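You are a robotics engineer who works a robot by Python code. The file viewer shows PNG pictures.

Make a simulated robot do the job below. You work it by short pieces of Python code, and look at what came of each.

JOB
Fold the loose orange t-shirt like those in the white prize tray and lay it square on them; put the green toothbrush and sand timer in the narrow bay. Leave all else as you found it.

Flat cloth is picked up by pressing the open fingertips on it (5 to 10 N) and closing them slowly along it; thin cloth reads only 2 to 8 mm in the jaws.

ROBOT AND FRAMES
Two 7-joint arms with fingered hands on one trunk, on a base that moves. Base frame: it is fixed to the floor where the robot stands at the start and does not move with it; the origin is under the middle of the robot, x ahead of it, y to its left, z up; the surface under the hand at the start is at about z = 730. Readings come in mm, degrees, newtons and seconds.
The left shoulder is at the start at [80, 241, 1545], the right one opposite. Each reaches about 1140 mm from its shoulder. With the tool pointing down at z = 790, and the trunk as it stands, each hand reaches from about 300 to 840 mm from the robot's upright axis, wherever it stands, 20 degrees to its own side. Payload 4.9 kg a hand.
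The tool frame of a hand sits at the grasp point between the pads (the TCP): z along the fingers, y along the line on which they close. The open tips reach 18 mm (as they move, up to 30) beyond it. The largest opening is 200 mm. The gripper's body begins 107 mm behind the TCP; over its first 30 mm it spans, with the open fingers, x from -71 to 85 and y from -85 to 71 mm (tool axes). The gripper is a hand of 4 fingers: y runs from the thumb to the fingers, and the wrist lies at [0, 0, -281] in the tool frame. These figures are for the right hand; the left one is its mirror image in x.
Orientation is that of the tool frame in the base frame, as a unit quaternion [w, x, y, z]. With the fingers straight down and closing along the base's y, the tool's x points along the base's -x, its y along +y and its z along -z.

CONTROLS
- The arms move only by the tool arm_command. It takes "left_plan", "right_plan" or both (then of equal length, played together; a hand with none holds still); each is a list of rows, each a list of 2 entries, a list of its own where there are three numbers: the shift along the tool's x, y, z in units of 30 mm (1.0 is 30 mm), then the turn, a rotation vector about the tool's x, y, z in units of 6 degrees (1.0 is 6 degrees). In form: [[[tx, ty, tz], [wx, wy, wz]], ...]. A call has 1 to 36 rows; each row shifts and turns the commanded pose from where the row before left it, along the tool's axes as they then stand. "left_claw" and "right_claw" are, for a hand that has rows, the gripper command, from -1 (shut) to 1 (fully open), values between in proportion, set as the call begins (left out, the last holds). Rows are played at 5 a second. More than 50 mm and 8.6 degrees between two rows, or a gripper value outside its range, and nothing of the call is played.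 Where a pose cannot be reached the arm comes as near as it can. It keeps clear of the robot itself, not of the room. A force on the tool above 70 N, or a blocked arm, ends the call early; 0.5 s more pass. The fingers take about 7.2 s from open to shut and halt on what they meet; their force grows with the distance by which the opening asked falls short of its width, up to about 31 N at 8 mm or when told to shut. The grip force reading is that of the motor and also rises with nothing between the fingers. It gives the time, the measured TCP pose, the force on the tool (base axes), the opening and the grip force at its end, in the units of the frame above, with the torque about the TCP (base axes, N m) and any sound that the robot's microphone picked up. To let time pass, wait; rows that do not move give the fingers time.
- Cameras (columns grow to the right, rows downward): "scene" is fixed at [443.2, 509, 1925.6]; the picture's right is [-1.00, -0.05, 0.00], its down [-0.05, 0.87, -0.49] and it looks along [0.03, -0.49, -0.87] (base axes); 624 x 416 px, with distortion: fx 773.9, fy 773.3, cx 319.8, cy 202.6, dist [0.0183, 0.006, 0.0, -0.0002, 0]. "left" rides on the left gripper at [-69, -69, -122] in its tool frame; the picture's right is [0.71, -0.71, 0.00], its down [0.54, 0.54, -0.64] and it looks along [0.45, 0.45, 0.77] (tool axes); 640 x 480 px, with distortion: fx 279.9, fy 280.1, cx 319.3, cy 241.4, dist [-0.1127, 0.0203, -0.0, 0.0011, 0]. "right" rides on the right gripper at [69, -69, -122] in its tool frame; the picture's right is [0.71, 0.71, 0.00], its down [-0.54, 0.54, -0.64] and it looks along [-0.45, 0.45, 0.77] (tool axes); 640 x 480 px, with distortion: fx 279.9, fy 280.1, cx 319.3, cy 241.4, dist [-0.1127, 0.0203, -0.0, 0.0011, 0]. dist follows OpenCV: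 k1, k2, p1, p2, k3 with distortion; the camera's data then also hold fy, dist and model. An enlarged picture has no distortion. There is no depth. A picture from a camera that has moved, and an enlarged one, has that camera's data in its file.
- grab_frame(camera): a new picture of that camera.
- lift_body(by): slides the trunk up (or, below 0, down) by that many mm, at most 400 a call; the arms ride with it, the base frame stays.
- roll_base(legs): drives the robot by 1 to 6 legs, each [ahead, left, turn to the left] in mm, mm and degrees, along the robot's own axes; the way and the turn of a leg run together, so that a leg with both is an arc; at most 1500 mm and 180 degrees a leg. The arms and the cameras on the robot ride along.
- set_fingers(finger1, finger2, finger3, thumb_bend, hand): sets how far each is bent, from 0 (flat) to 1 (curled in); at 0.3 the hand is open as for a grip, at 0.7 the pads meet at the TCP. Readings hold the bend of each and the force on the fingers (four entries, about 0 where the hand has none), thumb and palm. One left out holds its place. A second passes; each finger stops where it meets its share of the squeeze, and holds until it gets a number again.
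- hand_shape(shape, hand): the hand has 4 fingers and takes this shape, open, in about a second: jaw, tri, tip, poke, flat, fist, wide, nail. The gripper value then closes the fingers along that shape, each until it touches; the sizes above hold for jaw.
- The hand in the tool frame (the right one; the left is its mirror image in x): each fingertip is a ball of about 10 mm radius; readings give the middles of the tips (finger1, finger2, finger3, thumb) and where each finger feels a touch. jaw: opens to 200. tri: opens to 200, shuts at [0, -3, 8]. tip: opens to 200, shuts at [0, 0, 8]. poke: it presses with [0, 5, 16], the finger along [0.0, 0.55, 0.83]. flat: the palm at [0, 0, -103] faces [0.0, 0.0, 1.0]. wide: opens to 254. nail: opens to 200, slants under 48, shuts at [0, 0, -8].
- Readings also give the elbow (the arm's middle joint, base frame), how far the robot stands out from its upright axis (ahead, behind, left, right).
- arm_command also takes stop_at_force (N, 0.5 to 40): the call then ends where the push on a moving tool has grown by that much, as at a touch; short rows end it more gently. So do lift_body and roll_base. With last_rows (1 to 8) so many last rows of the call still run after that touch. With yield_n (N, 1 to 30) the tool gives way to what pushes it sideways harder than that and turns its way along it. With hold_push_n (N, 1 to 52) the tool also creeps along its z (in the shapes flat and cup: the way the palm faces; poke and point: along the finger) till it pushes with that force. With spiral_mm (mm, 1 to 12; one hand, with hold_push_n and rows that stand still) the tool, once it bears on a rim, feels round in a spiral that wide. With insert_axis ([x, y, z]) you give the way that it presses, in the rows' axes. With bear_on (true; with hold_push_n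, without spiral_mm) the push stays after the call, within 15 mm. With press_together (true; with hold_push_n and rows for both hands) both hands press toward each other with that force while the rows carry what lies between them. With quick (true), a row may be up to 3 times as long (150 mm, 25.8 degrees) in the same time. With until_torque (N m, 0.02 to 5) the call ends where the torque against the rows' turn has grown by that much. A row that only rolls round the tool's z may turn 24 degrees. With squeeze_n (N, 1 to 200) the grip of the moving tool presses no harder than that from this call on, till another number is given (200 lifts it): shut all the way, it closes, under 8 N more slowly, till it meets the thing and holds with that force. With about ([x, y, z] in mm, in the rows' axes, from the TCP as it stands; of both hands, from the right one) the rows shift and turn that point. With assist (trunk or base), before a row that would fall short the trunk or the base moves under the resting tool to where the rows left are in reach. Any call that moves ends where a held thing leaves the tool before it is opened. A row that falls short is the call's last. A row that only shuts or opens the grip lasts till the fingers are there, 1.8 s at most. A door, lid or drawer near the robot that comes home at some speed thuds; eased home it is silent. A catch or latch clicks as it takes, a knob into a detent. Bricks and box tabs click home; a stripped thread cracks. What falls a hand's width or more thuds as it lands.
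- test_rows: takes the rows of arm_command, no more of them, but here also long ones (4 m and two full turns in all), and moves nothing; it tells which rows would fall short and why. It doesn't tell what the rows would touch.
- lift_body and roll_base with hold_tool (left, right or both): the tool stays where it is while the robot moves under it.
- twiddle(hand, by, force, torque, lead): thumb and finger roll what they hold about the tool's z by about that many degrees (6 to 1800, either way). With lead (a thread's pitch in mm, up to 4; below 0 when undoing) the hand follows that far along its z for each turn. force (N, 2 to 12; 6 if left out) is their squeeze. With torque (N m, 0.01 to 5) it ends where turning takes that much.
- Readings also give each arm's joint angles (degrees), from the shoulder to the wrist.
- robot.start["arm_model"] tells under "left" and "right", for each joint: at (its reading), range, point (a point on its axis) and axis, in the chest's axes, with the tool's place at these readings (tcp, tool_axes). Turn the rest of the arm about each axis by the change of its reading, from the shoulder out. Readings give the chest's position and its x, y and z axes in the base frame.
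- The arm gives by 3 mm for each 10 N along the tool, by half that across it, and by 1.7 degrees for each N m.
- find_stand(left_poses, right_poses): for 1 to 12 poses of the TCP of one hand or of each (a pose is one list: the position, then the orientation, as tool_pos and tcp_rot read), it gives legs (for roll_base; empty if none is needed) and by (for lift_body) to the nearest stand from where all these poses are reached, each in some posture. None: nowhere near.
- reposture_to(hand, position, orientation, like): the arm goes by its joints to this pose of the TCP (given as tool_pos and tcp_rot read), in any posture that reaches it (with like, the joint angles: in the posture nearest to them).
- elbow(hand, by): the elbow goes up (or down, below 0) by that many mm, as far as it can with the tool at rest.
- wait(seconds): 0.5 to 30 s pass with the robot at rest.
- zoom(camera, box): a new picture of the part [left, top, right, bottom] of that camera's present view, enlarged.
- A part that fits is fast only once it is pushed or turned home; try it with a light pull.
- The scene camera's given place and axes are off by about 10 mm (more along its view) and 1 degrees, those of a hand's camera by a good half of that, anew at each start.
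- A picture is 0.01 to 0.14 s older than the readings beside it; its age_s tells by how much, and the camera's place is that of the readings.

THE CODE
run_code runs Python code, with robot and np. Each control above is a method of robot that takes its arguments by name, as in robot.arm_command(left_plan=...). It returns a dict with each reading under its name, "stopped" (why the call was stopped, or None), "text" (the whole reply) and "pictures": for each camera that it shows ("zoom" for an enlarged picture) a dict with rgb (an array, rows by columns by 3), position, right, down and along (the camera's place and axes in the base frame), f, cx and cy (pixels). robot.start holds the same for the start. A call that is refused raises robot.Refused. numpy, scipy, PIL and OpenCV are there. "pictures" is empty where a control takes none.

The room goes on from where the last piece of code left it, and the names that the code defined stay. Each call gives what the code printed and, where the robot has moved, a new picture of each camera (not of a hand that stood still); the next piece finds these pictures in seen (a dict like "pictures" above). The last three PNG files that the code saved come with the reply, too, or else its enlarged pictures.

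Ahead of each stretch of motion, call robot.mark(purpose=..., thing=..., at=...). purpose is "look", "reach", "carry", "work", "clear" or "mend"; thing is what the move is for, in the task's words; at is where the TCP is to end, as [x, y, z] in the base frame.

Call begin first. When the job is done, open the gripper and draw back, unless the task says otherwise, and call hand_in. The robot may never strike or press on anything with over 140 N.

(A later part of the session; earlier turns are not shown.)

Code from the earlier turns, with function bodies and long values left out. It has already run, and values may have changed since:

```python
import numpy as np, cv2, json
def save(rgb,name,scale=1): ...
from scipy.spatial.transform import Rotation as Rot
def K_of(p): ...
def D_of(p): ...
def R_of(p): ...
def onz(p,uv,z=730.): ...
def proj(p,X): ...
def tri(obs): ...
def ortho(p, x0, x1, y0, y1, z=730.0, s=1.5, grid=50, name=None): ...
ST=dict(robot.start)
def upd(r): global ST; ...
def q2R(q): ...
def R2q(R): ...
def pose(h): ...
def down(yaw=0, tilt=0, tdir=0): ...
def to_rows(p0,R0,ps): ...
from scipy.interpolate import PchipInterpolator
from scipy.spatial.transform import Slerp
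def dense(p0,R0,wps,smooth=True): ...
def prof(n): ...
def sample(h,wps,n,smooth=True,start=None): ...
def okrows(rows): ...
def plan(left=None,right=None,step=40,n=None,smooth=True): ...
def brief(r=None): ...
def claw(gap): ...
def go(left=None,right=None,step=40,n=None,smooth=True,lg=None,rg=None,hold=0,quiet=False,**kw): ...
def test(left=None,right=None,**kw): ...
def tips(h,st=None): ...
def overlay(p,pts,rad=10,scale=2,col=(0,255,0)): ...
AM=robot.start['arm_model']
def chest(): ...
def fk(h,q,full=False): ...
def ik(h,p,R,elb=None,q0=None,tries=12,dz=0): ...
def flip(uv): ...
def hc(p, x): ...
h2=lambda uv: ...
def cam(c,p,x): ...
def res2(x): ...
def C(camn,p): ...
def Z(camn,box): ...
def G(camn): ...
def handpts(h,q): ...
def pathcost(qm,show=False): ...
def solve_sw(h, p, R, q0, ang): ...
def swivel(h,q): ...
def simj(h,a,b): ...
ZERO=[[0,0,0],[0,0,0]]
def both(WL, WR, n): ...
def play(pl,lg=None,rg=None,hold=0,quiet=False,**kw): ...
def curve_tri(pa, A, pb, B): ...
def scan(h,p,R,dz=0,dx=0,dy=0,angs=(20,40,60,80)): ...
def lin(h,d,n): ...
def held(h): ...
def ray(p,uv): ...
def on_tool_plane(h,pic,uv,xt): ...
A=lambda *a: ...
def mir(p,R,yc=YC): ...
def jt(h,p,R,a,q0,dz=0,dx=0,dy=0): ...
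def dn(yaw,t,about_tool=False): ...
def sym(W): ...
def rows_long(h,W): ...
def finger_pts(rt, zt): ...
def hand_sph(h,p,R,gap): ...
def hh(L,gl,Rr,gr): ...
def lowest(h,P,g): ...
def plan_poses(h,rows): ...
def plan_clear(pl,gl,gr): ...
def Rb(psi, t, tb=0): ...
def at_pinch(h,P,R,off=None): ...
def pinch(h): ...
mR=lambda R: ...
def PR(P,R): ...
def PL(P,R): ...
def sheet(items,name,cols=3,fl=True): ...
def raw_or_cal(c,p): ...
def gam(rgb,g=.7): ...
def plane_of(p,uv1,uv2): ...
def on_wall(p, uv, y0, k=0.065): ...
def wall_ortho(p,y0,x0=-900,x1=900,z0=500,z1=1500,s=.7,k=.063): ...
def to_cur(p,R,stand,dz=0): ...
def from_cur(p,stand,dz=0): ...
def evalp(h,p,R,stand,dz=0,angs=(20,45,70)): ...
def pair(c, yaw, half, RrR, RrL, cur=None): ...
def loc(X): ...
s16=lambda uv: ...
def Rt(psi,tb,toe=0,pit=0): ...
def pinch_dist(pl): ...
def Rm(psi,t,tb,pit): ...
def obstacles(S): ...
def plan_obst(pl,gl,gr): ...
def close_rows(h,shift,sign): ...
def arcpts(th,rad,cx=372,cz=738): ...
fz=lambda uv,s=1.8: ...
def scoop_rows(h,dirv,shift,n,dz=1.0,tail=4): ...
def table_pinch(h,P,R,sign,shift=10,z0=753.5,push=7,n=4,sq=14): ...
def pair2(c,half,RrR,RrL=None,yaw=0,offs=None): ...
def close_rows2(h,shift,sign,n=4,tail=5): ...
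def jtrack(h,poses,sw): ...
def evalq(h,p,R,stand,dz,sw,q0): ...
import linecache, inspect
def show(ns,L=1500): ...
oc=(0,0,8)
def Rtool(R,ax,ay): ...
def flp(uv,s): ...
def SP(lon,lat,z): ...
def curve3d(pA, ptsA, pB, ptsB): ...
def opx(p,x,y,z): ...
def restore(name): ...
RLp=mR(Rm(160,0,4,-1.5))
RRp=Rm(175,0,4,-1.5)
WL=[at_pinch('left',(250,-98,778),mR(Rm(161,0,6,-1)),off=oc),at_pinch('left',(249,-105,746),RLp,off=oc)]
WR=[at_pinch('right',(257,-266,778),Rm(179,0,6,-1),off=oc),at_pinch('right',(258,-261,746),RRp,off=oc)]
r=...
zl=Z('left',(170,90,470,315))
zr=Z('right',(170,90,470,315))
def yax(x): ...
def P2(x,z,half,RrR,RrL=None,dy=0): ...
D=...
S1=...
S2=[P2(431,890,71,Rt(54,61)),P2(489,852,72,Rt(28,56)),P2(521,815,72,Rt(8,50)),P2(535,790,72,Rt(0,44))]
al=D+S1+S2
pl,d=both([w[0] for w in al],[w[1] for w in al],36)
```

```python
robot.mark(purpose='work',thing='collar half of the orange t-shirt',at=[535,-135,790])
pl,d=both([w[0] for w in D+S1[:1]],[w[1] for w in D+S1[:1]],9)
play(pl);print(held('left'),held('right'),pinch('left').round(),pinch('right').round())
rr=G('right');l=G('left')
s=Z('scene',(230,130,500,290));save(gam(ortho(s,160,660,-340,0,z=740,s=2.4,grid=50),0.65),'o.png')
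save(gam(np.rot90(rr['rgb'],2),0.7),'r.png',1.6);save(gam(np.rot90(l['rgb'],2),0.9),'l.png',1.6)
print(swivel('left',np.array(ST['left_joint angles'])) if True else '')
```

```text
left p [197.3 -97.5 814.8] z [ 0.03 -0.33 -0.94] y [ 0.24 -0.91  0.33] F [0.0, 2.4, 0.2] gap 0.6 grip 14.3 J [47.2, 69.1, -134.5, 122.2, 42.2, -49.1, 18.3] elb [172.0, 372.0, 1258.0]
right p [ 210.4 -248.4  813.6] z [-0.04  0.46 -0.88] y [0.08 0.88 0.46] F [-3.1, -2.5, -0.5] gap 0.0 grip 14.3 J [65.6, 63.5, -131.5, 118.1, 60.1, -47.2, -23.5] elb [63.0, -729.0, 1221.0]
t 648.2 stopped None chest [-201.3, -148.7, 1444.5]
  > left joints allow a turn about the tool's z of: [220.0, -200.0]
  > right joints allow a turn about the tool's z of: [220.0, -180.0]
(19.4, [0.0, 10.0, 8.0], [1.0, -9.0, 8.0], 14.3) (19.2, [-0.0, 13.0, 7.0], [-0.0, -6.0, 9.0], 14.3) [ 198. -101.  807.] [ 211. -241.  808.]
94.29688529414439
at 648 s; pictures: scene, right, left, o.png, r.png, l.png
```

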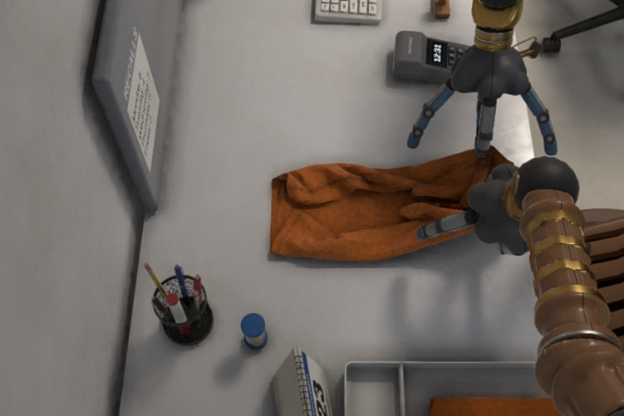

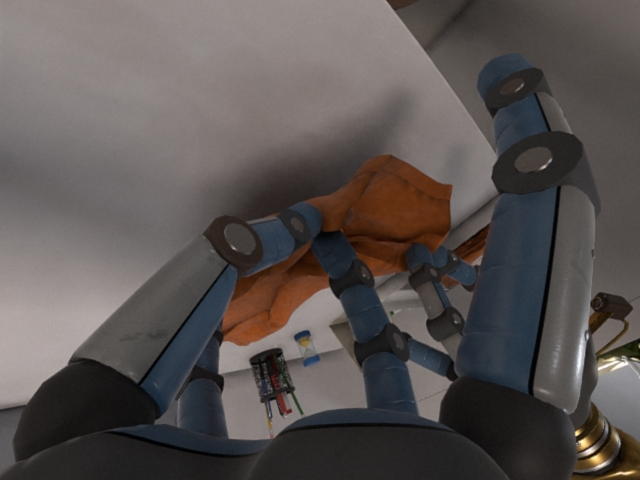

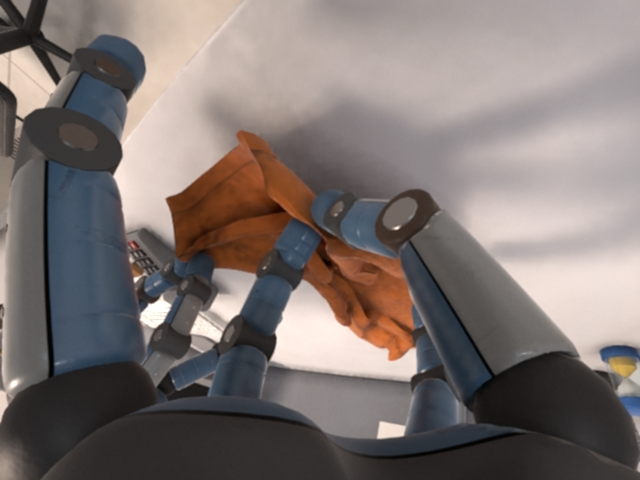

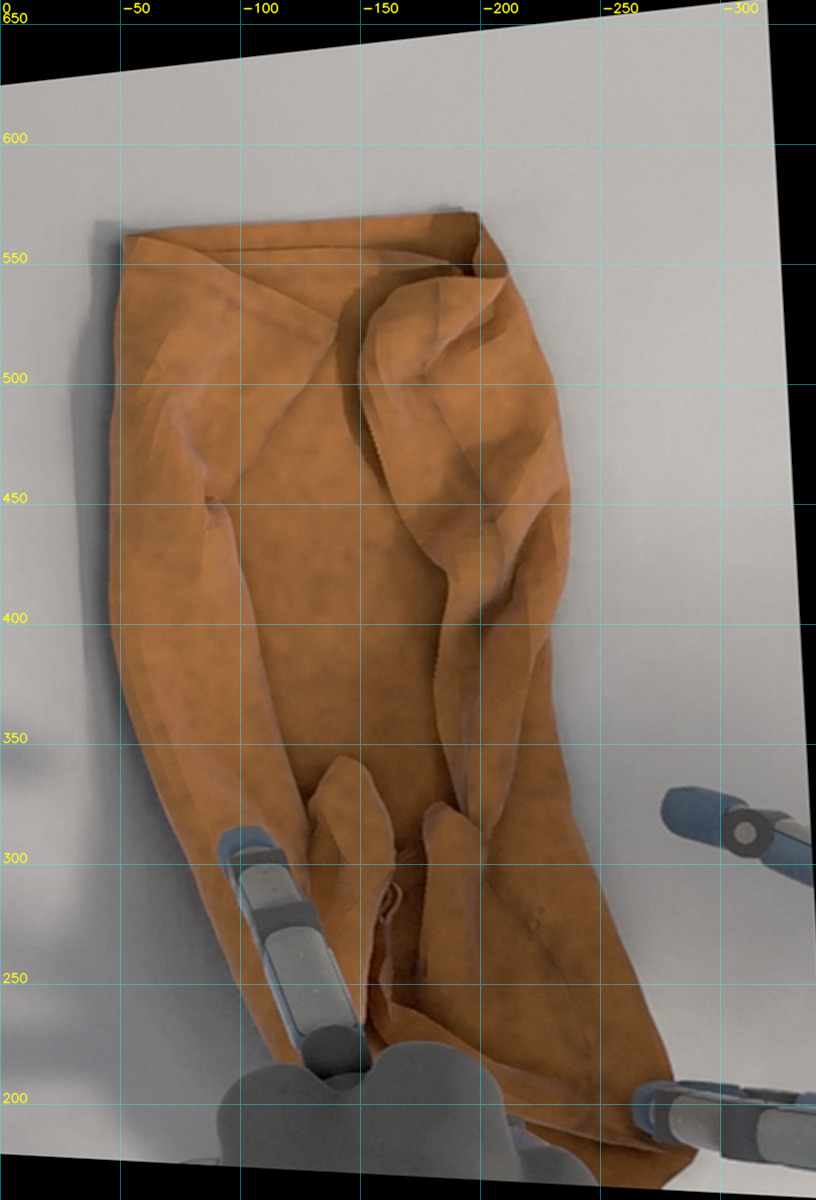

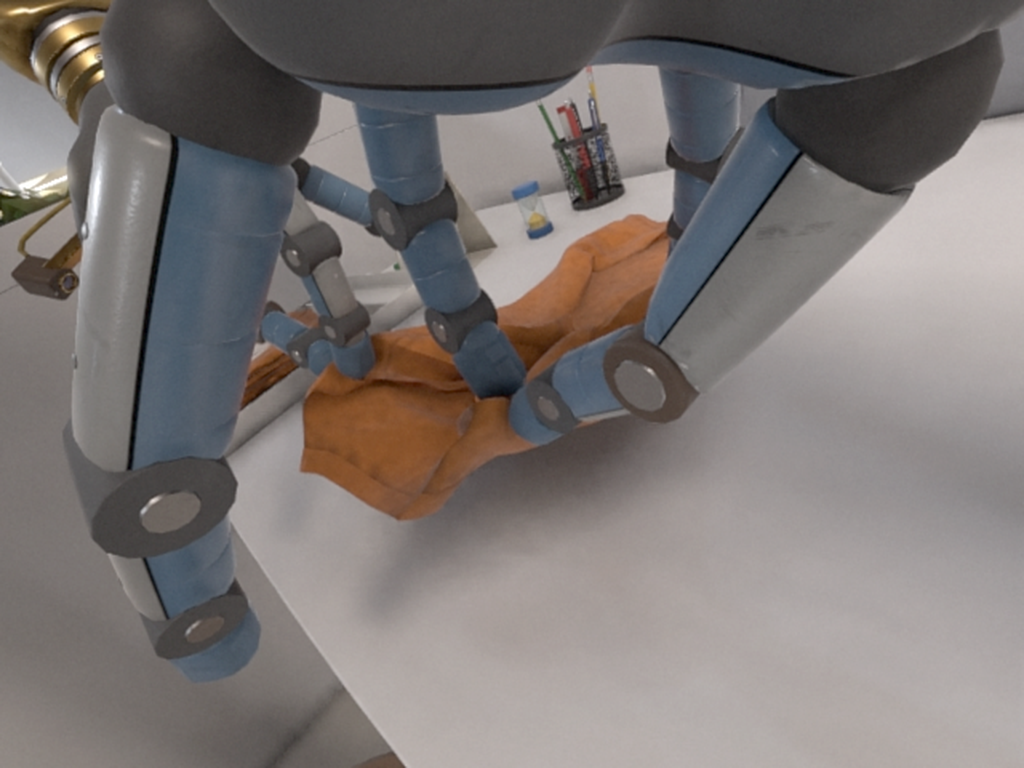

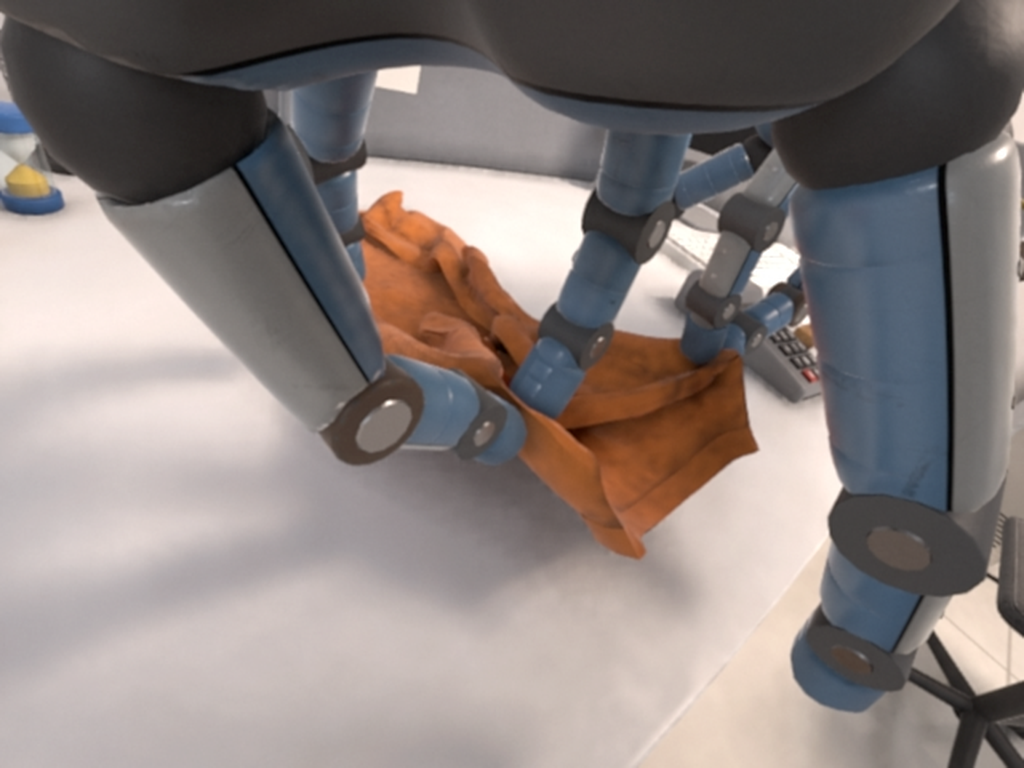

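```python
def yax(x): return float(np.interp(x,[205,300,360,530],[-171,-153,-146,-138]))
def P2(x,z,half,RrR,RrL=None,dy=0): return pair2((x,yax(x)+dy,z),half,RrR,RrL,yaw=4)
S1=[P2(224,846,70,Rt(160,42),Rt(160,30)),P2(261,880,70,Rt(140,56),Rt(140,47)),P2(311,899,70,Rt(112,65),Rt(112,61)),P2(364,903,70,Rt(84,66))]
S2=[P2(423,887,70,Rt(54,61)),P2(480,850,71,Rt(28,56)),P2(512,815,71,Rt(8,50)),P2(526,790,71,Rt(0,44))]
pl,d=both([w[0] for w in S1+S2],[w[1] for w in S1+S2],32)
print(len(pl['left_plan']),min(plan_clear(pl,0,0)),plan_obst(pl,0,0),robot.test_rows(**pl)['text'].split('\n')[0])
for sw in(90,95,105):
    o=jtrack('left',plan_poses('left',pl['left_plan']),sw);print(sw,[x[2] for x in o[2:16:2]])
```

```text
32 (24, 's-', 's+') {'left': {'calmid': 61, 'caltop': 46, 'timer': 53, 'pens': 45, 'table': 42}, 'right': {'table': 44}} every row is in reach
90 [[122, 410, 1247], [91, 432, 1248], [62, 447, 1244], [47, 451, 1238], [43, 450, 1232], [41, 446, 1224], [52, 438, 1222]]
95 [[144, 404, 1269], [113, 430, 1270], [84, 446, 1266], [68, 452, 1260], [62, 452, 1253], [60, 448, 1244], [70, 441, 1241]]
105 [[185, 386, 1311], [155, 416, 1313], [126, 437, 1308], [109, 446, 1301], [102, 448, 1294], [99, 446, 1283], [107, 438, 1280]]
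at 648 s; pictures: scene
```

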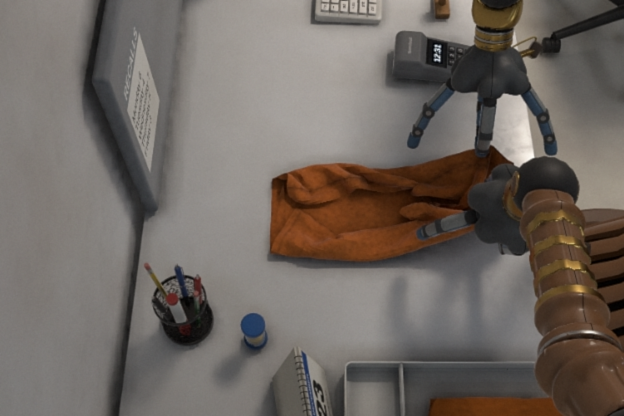

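```python
r=upd(robot.elbow(hand='left',by=45));print(ST['left_elbow'],swivel('left',np.array(ST['left_joint angles'])),held('left'))
pl,d=both([w[0] for w in S1],[w[1] for w in S1],16)
t=robot.test_rows(**pl)['text'];print(t.split('\n')[0])
if t.startswith('every row'):
    play(pl);print(held('left'),held('right'),pinch('left').round(),pinch('right').round())
    rr=G('right');l=G('left')
    s=Z('scene',(230,130,500,290));save(gam(ortho(s,160,660,-340,0,z=740,s=2.4,grid=50),0.65),'o.png')
    save(gam(np.rot90(rr['rgb'],2),0.7),'r.png',1.6);save(gam(np.rot90(l['rgb'],2),0.9),'l.png',1.6)
```

```text
[213.0, 349.0, 1299.0] 104.52074460408922 (19.4, [0.0, 10.0, 8.0], [1.0, -9.0, 8.0], 13.6)
every row is in reach
left p [357.9 -68.3 906.3] z [ 0.07 -0.91 -0.41] y [ 0.99  0.12 -0.09] F [0.6, 0.5, 2.2] gap 0.6 grip 13.7 J [43.7, 84.4, -146.7, 97.0, 37.5, 33.6, 115.5] elb [208.1, 382.0, 1367.0]
right p [ 365.7 -222.9  906.6] z [-0.06  0.91 -0.41] y [ 1.    0.03 -0.09] F [-1.3, -1.7, -0.6] gap 0.0 grip 13.9 J [63.7, 57.4, -114.9, 90.7, 130.1, -48.8, -1.2] elb [71.0, -702.0, 1189.0]
t 653.1 stopped None chest [-200.3, -148.3, 1444.6]
  > left joints allow a turn about the tool's z of: [360.0, -50.0]
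  > right joints allow a turn about the tool's z of: [190.0, -180.0]
(19.3, [-1.0, 12.0, 9.0], [0.0, -8.0, 8.0], 13.7) (19.2, [-0.0, 13.0, 7.0], [-0.0, -6.0, 9.0], 13.9) [360. -76. 903.] [ 369. -216.  903.]
at 654 s; pictures: scene, right, left, o.png, r.png, l.png
```

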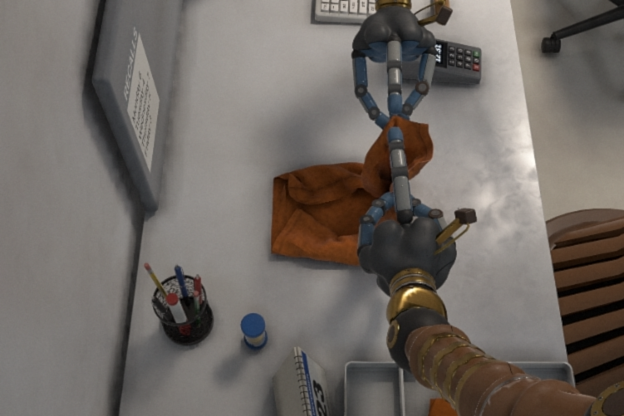

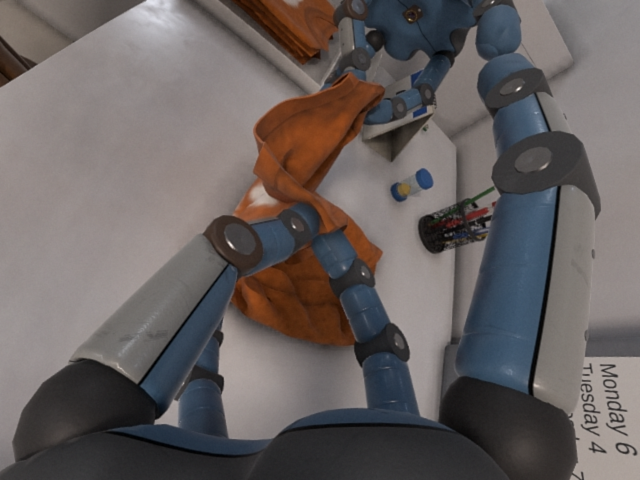

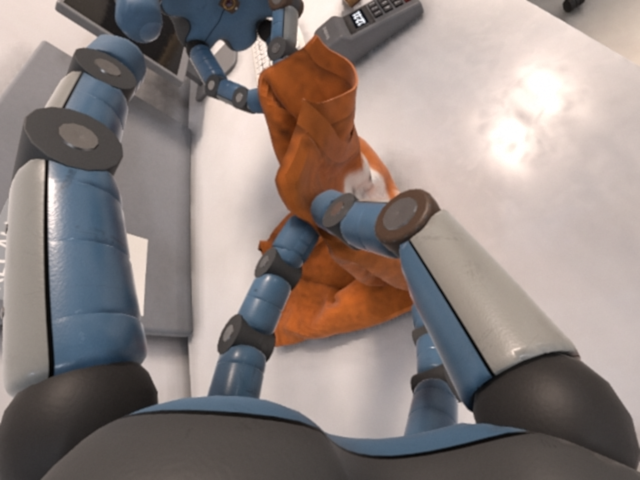

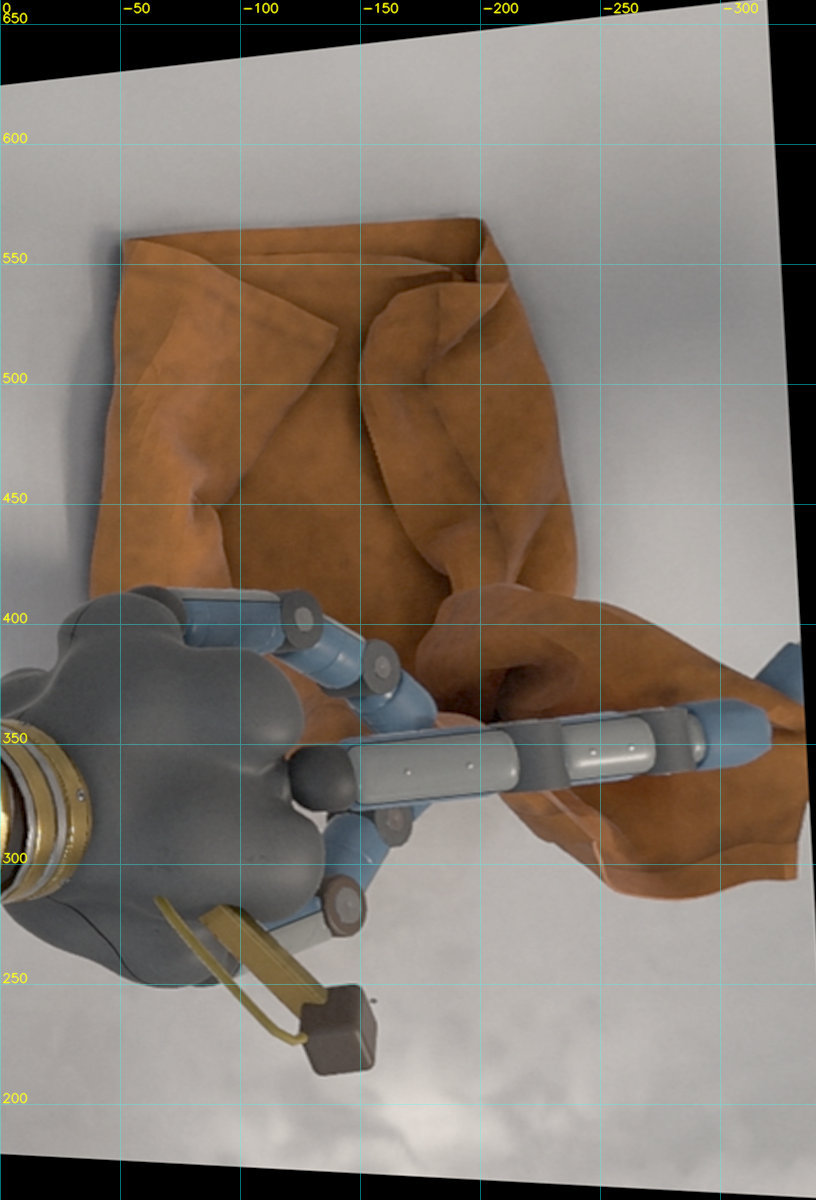

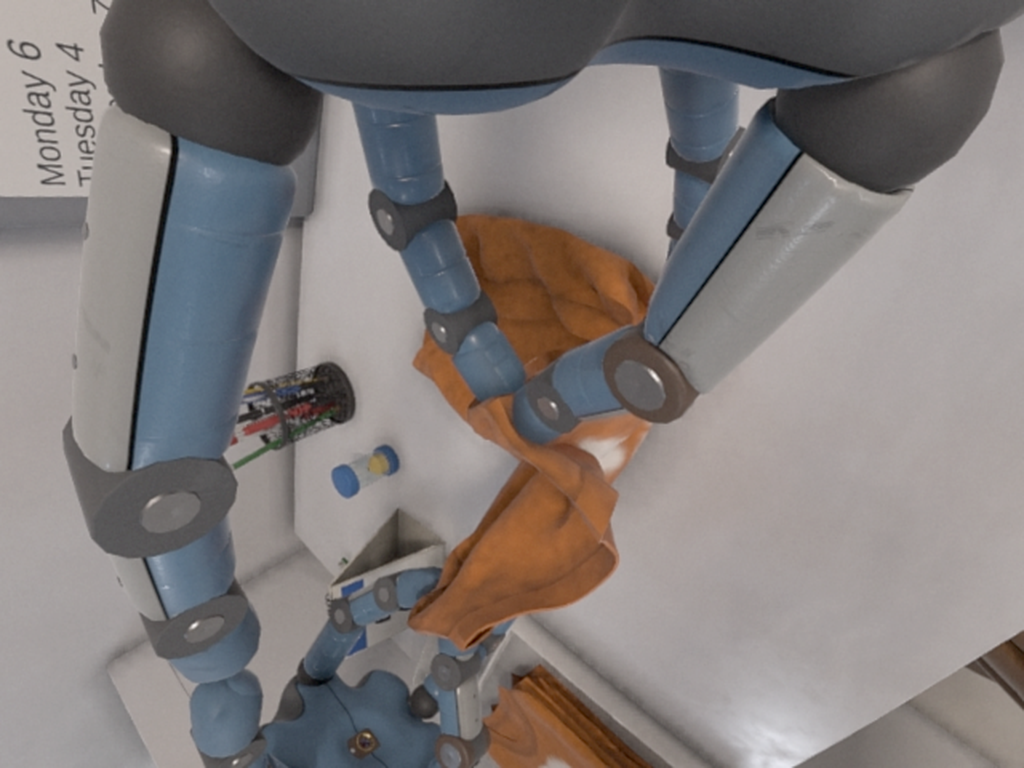

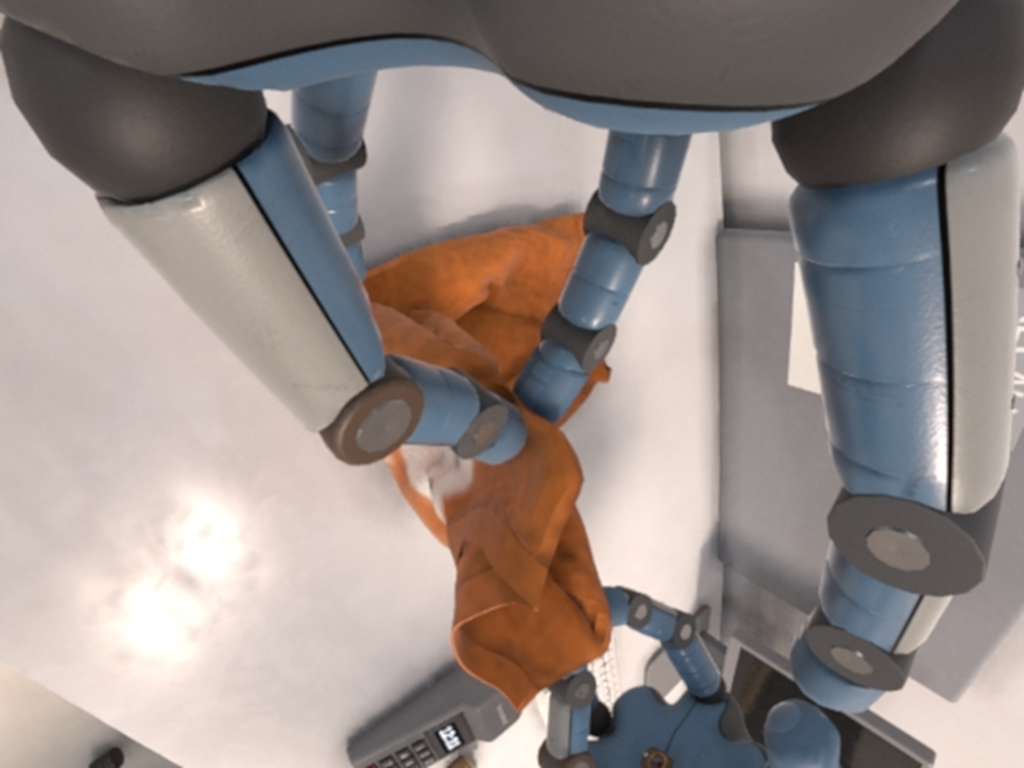

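```python
print(AM['left']['range'])
pl,d=both([w[0] for w in S2],[w[1] for w in S2],15)
print(robot.test_rows(**pl)['text'])
for sw in(80,95,110,125):
    o=jtrack('left',plan_poses('left',pl['left_plan']),sw);print(sw,[(x[0],x[1]) for x in o[::3]+o[-1:]],o[-1][2])
```

```text
[[-107.0, 107.0], [-66.0, 124.0], [-147.0, 147.0], [2.0, 147.0], [-164.0, 164.0], [-115.0, 115.0], [-172.0, 172.0]]
left hand would fall short: row 8, 9, 10, 11, 12, 13, 15 (row 8: joint 3, 7 at its end (1 is at the shoulder); short by 7.0 mm and 2.0 degrees; another posture of the arm reaches the last pose; with assist the robot looks for a place from which the rows are in reach)
left fingertips at the last pose, as now bent (base frame): [[637.0, -60.0, 792.0], [522.0, -60.0, 783.0], [407.0, -75.0, 792.0], [522.0, -74.0, 797.0]]
right fingertips at the last pose, as now bent (base frame): [[645.0, -200.0, 792.0], [531.0, -217.0, 783.0], [415.0, -216.0, 794.0], [530.0, -202.0, 795.0]]
80 [([69, 56, -117, 96, -55, 41, 187], 0.0), ([64, 57, -114, 91, -56, 42, 208], 0.0), ([58, 57, -110, 84, -58, 44, 228], 0.0), ([51, 56, -106, 74, -59, 46, 247], 0.0), ([44, 55, -103, 66, -65, 48, 269], 0.0), ([41, 55, -102, 63, -69, 48, 278], 0.0)] [176, 299, 1184]
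95 [([63, 65, -125, 96, -34, 33, 173], 0.0), ([59, 66, -122, 91, -36, 34, 195], 0.0), ([53, 65, -119, 84, -39, 36, 218], 0.0), ([47, 64, -116, 74, -41, 39, 239], 0.0), ([41, 63, -114, 66, -47, 41, 262], 0.0), ([38, 63, -113, 63, -53, 41, 273], 0.0)] [204, 302, 1224]
110 [([56, 74, -133, 96, -6, 29, 152], 0.0), ([52, 74, -131, 91, -10, 29, 176], 0.0), ([48, 73, -129, 84, -14, 32, 201], 0.0), ([42, 71, -127, 74, -18, 35, 225], 0.0), ([37, 70, -125, 66, -26, 36, 251], 0.0), ([34, 69, -125, 63, -33, 35, 263], 0.0)] [232, 293, 1263]
125 [([48, 81, -142, 96, 24, 31, 129], 0.0), ([45, 81, -140, 91, 20, 30, 154], 0.0), ([41, 80, -139, 84, 14, 32, 181], 0.0), ([36, 78, -137, 74, 7, 34, 208], 0.0), ([31, 76, -136, 66, -2, 33, 237], 0.0), ([29, 75, -136, 63, -9, 33, 249], 0.0)] [259, 272, 1299]
at 654 s; pictures: scene
```

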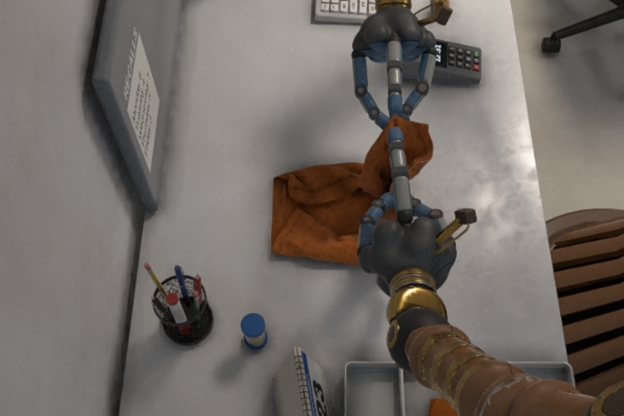

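```python
q=np.array(ST['left_joint angles']);print(fk('left',q),pose('left')[0],swivel('left',q))
```

```text
(array([353.8110878, -67.9882003, 908.3347388]), array([[-0.1261046 ,  0.98961387,  0.06917501],
       [ 0.3959477 ,  0.11413164, -0.91118868],
       [-0.90961965, -0.08750581, -0.40622514]])) [357.9 -68.3 906.3] 132.76165556341505
at 654 s; pictures: none, as the robot has not moved
```

```python
from scipy.optimize import least_squares
tt=np.array(ST['left_fingertips']);offL=(tt[1]+tt[3])/2
def aligned(P,sw,roll):
    def f(x):
        qq=np.r_[x,37.,0,roll-37];p,Rm_=fk('left',qq)
        return np.r_[p+Rm_@offL-P,(swivel('left',qq)-sw)*3]
    s_=least_squares(f,q[:4]);qq=np.r_[s_.x,37.,0,roll-37];p,Rm_,pts=fk('left',qq,True)
    return qq,p,Rot.from_matrix(Rm_),pts[3],np.linalg.norm(s_.fun)
pL,RL_=pose('left')
for P in(pinch('left'),A(420,-73,888)):
  for sw in(105,115,125):
    best=None
    for roll in range(100,220,5):
        qq,p,R,el,e=aligned(P,sw,roll);a=np.degrees((RL_.inv()*R).magnitude())
        if best is None or a<best[0]: best=(a,roll,qq,p,R,el,e)
    a,roll,qq,p,R,el,e=best
    PR_=pose('right') if P[0]<400 else S2[0][1]
    print(P.round(),sw,round(a),roll,qq.round(),'z',R.apply([0,0,1]).round(2),'y',R.apply([0,1,0]).round(2),el.round(),round(e,1),hh((p,R),0,PR_,0))
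```

```text
[360. -76. 903.] 105 18 140 [  62.   74. -134.  111.   37.    0.  103.] z [ 0.33 -0.78 -0.52] y [0.93 0.36 0.05] [ 100.  449. 1291.] 0.0 (17, 's-', 's+')
[360. -76. 903.] 115 18 150 [  53.   82. -136.  111.   37.    0.  113.] z [ 0.24 -0.75 -0.61] y [ 0.95  0.31 -0.  ] [ 158.  428. 1350.] 0.0 (12, 's-', 's+')
[360. -76. 903.] 125 22 155 [  45.   90. -140.  111.   37.    0.  118.] z [ 0.16 -0.69 -0.71] y [0.98 0.21 0.02] [ 210.  388. 1410.] 0.0 (7, 's-', 's+')
[420. -73. 888.] 105 21 145 [  57.   73. -132.  104.   37.    0.  108.] z [ 0.37 -0.75 -0.54] y [0.91 0.42 0.05] [ 129.  427. 1288.] 0.0 (42, 's-', 's+')
[420. -73. 888.] 115 22 150 [  49.   81. -135.  104.   37.    0.  113.] z [ 0.3  -0.72 -0.63] y [0.94 0.33 0.07] [ 180.  405. 1344.] 0.0 (38, 's-', 's+')
[420. -73. 888.] 125 25 160 [  41.   88. -138.  104.   37.    0.  123.] z [ 0.22 -0.66 -0.72] y [0.95 0.3  0.03] [ 226.  368. 1401.] 0.0 (31, 's-', 's+')
at 654 s; pictures: none, as the robot has not moved
```

```python
qq,p,R,el,e=aligned(A(418,-73,888),114,155)
pl,d=both([(p,R)],[S2[0][1]],6)
print(min(plan_clear(pl,0,0)),plan_obst(pl,0,0),pinch_dist(pl))
t=robot.test_rows(**pl)['text'];print(t.split('\n')[0])
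if t.startswith('every row') and min(plan_clear(pl,0,0))[0]>12:
    play(pl);print(held('left'),held('right'),swivel('left',np.array(ST['left_joint angles'])))
```

```text
(23, 's-', 's+') {'left': {'table': 57}, 'right': {'table': 57}} [140, 140, 140, 140, 140, 140]
every row is in reach
left p [413.6 -66.7 893.5] z [ 0.3  -0.72 -0.62] y [ 0.92  0.39 -0.02] F [-0.4, 0.6, 1.6] gap 0.6 grip 14.5 J [50.6, 80.3, -134.4, 105.1, 39.2, 0.1, 115.7] elb [173.0, 411.1, 1341.0]
right p [ 425.8 -219.   892.7] z [-0.06  0.87 -0.48] y [ 0.82 -0.23 -0.52] F [-1.0, -0.2, -0.2] gap 0.0 grip 13.9 J [52.6, 63.2, -115.0, 81.9, 137.7, -46.3, 27.0] elb [142.0, -677.0, 1228.0]
t 656.1 stopped None chest [-199.8, -148.2, 1445.1]
  > left joints allow a turn about the tool's z of: [360.0, -180.0]
  > right joints allow a turn about the tool's z of: [160.0, -210.0]
(19.3, [-1.0, 12.0, 9.0], [0.0, -8.0, 8.0], 14.5) (20.1, [2.0, 14.0, 6.0], [-0.0, -6.0, 9.0], 13.9) 114.10085230271669
at 656 s; pictures: scene, right, left
```

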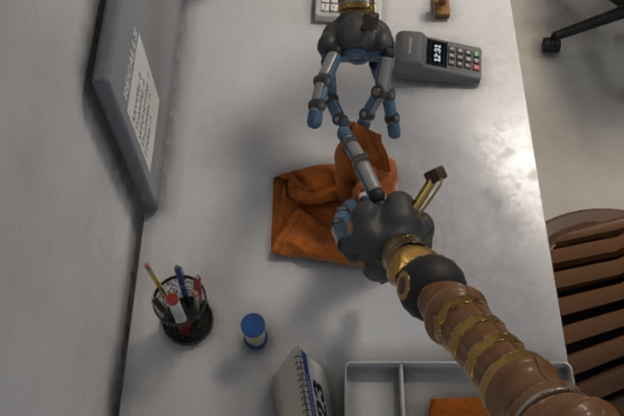

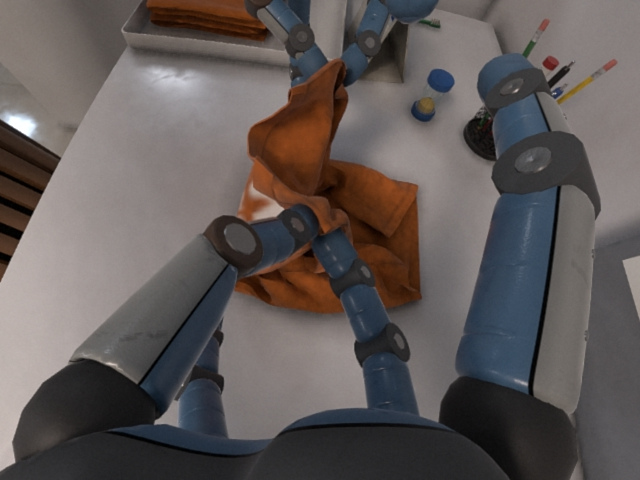

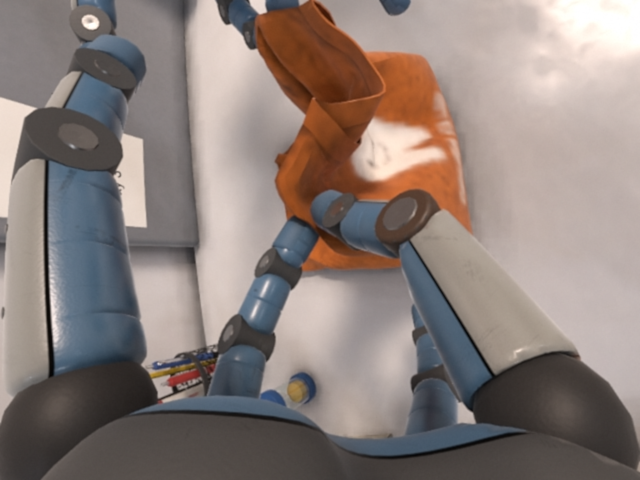

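```python
S2b=[P2(452,870,70,Rt(42,58),Rt(52,56)),P2(482,848,71,Rt(26,55),Rt(30,54)),P2(512,815,71,Rt(8,50)),P2(526,790,71,Rt(0,44))]
pl,d=both([w[0] for w in S2b],[w[1] for w in S2b],14)
print(min(plan_clear(pl,0,0)),robot.test_rows(**pl)['text'])
q=np.array(ST['left_joint angles']);p0f,R0f=fk('left',q);pL,RL_=pose('left')
qt=q.copy();qt[4]=140;qt[5]=-3;qt[6]=q[4]+q[6]-140+3
ptf,Rtf=fk('left',qt)
dev=[(fk('left',q+(qt-q)*f)[0]-p0f).round(1).tolist() for f in(.25,.5,.75,1)];print(dev)
# keep the pinch where it is
Rtg=Rot.from_matrix(Rtf@R0f.T)*RL_
tt=np.array(ST['left_fingertips']);offL=(tt[1]+tt[3])/2
ptg=pinch('left')-Rtg.apply(offL)+A(3,0,-2)
ql,e=solve_sw('left',ptg+(p0f-pL),Rot.from_matrix(Rtf),qt,114);print(ql.round(1),e)
print([(fk('left',q+(ql-q)*f)[0]-p0f).round(1).tolist() for f in(.25,.5,.75,1)])
```

```text
(29, 's-', 's+') left hand would fall short: row 7, 8, 9, 10, 11, 12, 14 (row 7: joint 3, 7 at its end (1 is at the shoulder); short by 5.0 mm and 3.0 degrees; another posture of the arm reaches the last pose; with assist the robot looks for a place from which the rows are in reach)
left fingertips at the last pose, as now bent (base frame): [[637.0, -61.0, 794.0], [522.0, -61.0, 784.0], [407.0, -76.0, 793.0], [522.0, -75.0, 798.0]]
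right fingertips at the last pose, as now bent (base frame): [[644.0, -199.0, 795.0], [531.0, -216.0, 785.0], [414.0, -215.0, 794.0], [529.0, -201.0, 797.0]]
[[-0.8, 2.2, -2.9], [-4.4, 2.9, -5.3], [-9.5, 1.2, -5.6], [-14.1, -2.9, -2.8]]
[  49.9   80.3 -133.4  102.7  148.1   -5.    10.5] 2.2908803403506824e-10
[[5.1, 5.4, -4.7], [5.4, 7.8, -8.2], [3.5, 5.9, -7.7], [3.4, 0.1, -1.8]]
at 656 s; pictures: scene
```

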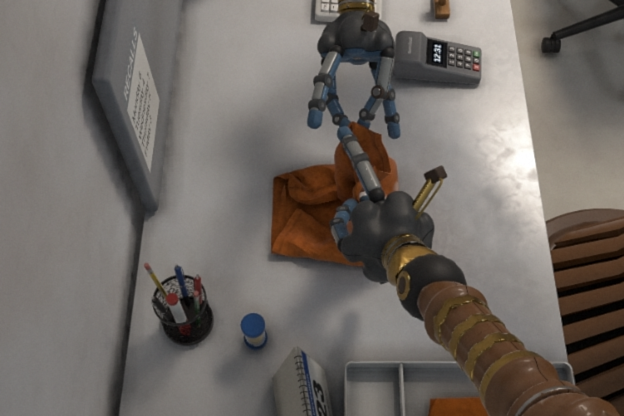

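```python
print(R2q(RL_),ST['left_tcp_rot'])
robot.mark(purpose='work',thing='collar half of the orange t-shirt',at=[526,-138,790])
r=upd(robot.reposture_to(hand='left',position=[float(x) for x in ptg],orientation=[float(x) for x in R2q(Rtg)],like=[float(x) for x in ql]));brief(r)
print(held('left'),held('right'),pinch('left').round(),pinch('right').round())
pl,d=both([w[0] for w in S2b],[w[1] for w in S2b],14)
print(min(plan_clear(pl,0,0)),robot.test_rows(**pl)['text'])
```

```text
[0.35814167305308103, 0.4951958887186456, 0.7522975925584272, -0.2460973507571451] [0.358, 0.495, 0.752, -0.246]
Traceback (most recent call last):
  File "code287", line 3, in <module>
    r=upd(robot.reposture_to(hand='left',position=[float(x) for x in ptg],orientation=[float(x) for x in R2q(Rtg)],like=[float(x) for x in ql]));brief(r)
          ~~~~~~~~~~~~~~~~~~^^^^^^^^^^^^^^^^^^^^^^^^^^^^^^^^^^^^^^^^^^^^^^^^^^^^^^^^^^^^^^^^^^^^^^^^^^^^^^^^^^^^^^^^^^^^^^^^^^^^^^^^^^^^^^^^^^^
Refused: it found no way there; nothing moved
at 656 s; pictures: scene
```

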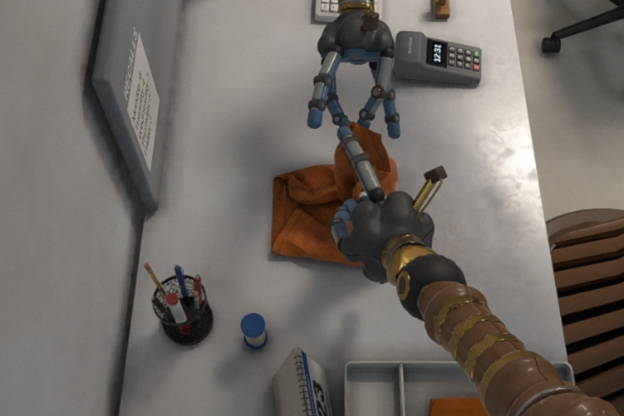

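```python
def wristpose(P,sw,j5,j6,roll):
    def f(x):
        qq=np.r_[x,j5,j6,roll-j5];p,Rm_=fk('left',qq)
        return np.r_[p+Rm_@offL-(P+p0f-pL),(swivel('left',qq)-sw)*3]
    s_=least_squares(f,q[:4]);qq=np.r_[s_.x,j5,j6,roll-j5];p,Rm_=fk('left',qq)
    R=Rot.from_matrix(Rm_@R0f.T)*RL_
    return P-R.apply(offL),R
P0=pinch('left');pR0,RR0=pose('right')
def mk(seq):
    ps=[wristpose(P0+A(1.5*(i+1),0,-1*(i+1)),sw,j5,j6,roll) for i,(sw,j5,j6,roll) in enumerate(seq)]
    pr=[(pR0+A(1*(i+1),0,-.7*(i+1)),RR0) for i in range(len(seq))]
    # then on along the arc
    WLs=[ps[-1]]+[w[0] for w in S2b];WRs=[pr[-1]]+[w[1] for w in S2b]
    sgm=np.r_[0,np.cumsum([max(np.linalg.norm(WLs[i+1][0]-WLs[i][0]),np.degrees((WLs[i][1].inv()*WLs[i+1][1]).magnitude())*5.8) for i in range(len(WLs)-1)])]
    n=15;tt_=sgm[-1]*np.r_[np.linspace(0,1,n)[1:-1]**1.0,.985,1]*(1-1e-12)
    for X,out in((WLs,ps),(WRs,pr)):
        Pp=PchipInterpolator(sgm,np.array([x[0] for x in X]))(tt_);Rs=Slerp(sgm,Rot.concatenate([x[1] for x in X]))(tt_)
        out+=[(Pp[i],Rs[i]) for i in range(len(tt_))]
    return {'left_plan':to_rows(pL,RL_,ps),'right_plan':to_rows(pR0,RR0,pr)}
cands={'a':[(114,45,-4,156),(114,60,-7,158),(114,85,-8,160),(114,110,-9,162),(114,130,-11,164)],
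       'b':[(114,42,-5,156),(114,50,-10,158),(114,70,-12,160),(114,90,-13,162),(114,110,-14,164),(114,128,-16,166)],
       'c':[(114,60,-3,157),(114,90,-5,159),(114,120,-8,161)]}
for k,seq in cands.items():
    pl=mk(seq);print(k,len(pl['left_plan']),okrows(pl['left_plan']),min(plan_clear(pl,0,0)),plan_obst(pl,0,0),robot.test_rows(**pl)['text'].split('\n')[0])
```

```text
a 20 True (18, 's-', 's+') {'left': {'calmid': 62, 'caltop': 46, 'timer': 54, 'pens': 46, 'table': 43}, 'right': {'table': 44}} every row is in reach
b 21 True (14, 's-', 's+') {'left': {'calmid': 62, 'caltop': 46, 'timer': 54, 'pens': 46, 'table': 43}, 'right': {'table': 44}} every row is in reach
c 18 True (22, 's-', 's+') {'left': {'calmid': 62, 'caltop': 47, 'timer': 54, 'pens': 46, 'table': 43}, 'right': {'table': 44}} every row is in reach
at 656 s; pictures: scene
```

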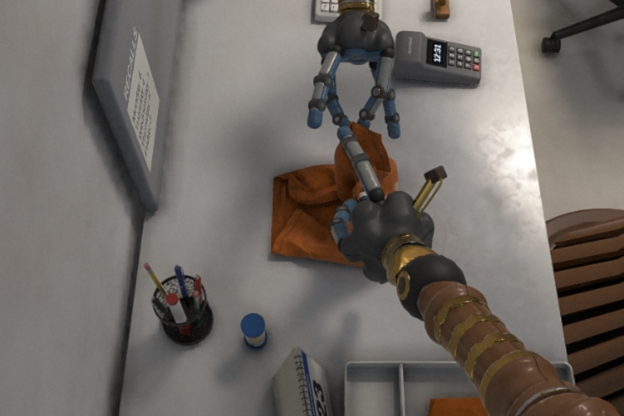

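```python
pl=mk(cands['a'])
p1={k:v[:8] for k,v in pl.items()};p2={k:v[8:] for k,v in pl.items()}
play(p1,quiet=True);print(ST['left_joint angles'],held('left'),held('right'))
if ST['left_joint angles'][5]<0 and robot.test_rows(**p2)['text'].startswith('every row'):
    play(p2)
print(held('left'),held('right'),pinch('left').round(),pinch('right').round())
rr=G('right');l=G('left')
s=Z('scene',(230,110,470,290));save(gam(ortho(s,300,640,-300,20,z=755,s=3,grid=50),0.65),'o.png')
save(gam(np.rot90(rr['rgb'],2),0.7),'r.png',1.6);save(gam(np.rot90(l['rgb'],2),0.9),'l.png',1.6)
```

```text
[34.4, 88.2, -146.6, 89.7, 35.0, 26.4, 153.9] (19.3, [-1.0, 12.0, 9.0], [0.0, -8.0, 8.0], 13.9) (20.1, [2.0, 14.0, 6.0], [-0.0, -6.0, 9.0], 13.4)
(19.3, [-1.0, 12.0, 9.0], [0.0, -8.0, 8.0], 13.9) (20.1, [2.0, 14.0, 6.0], [-0.0, -6.0, 9.0], 13.4) [440. -73. 874.] [ 450. -212.  874.]
at 659 s; pictures: scene, right, left, o.png, r.png, l.png
```

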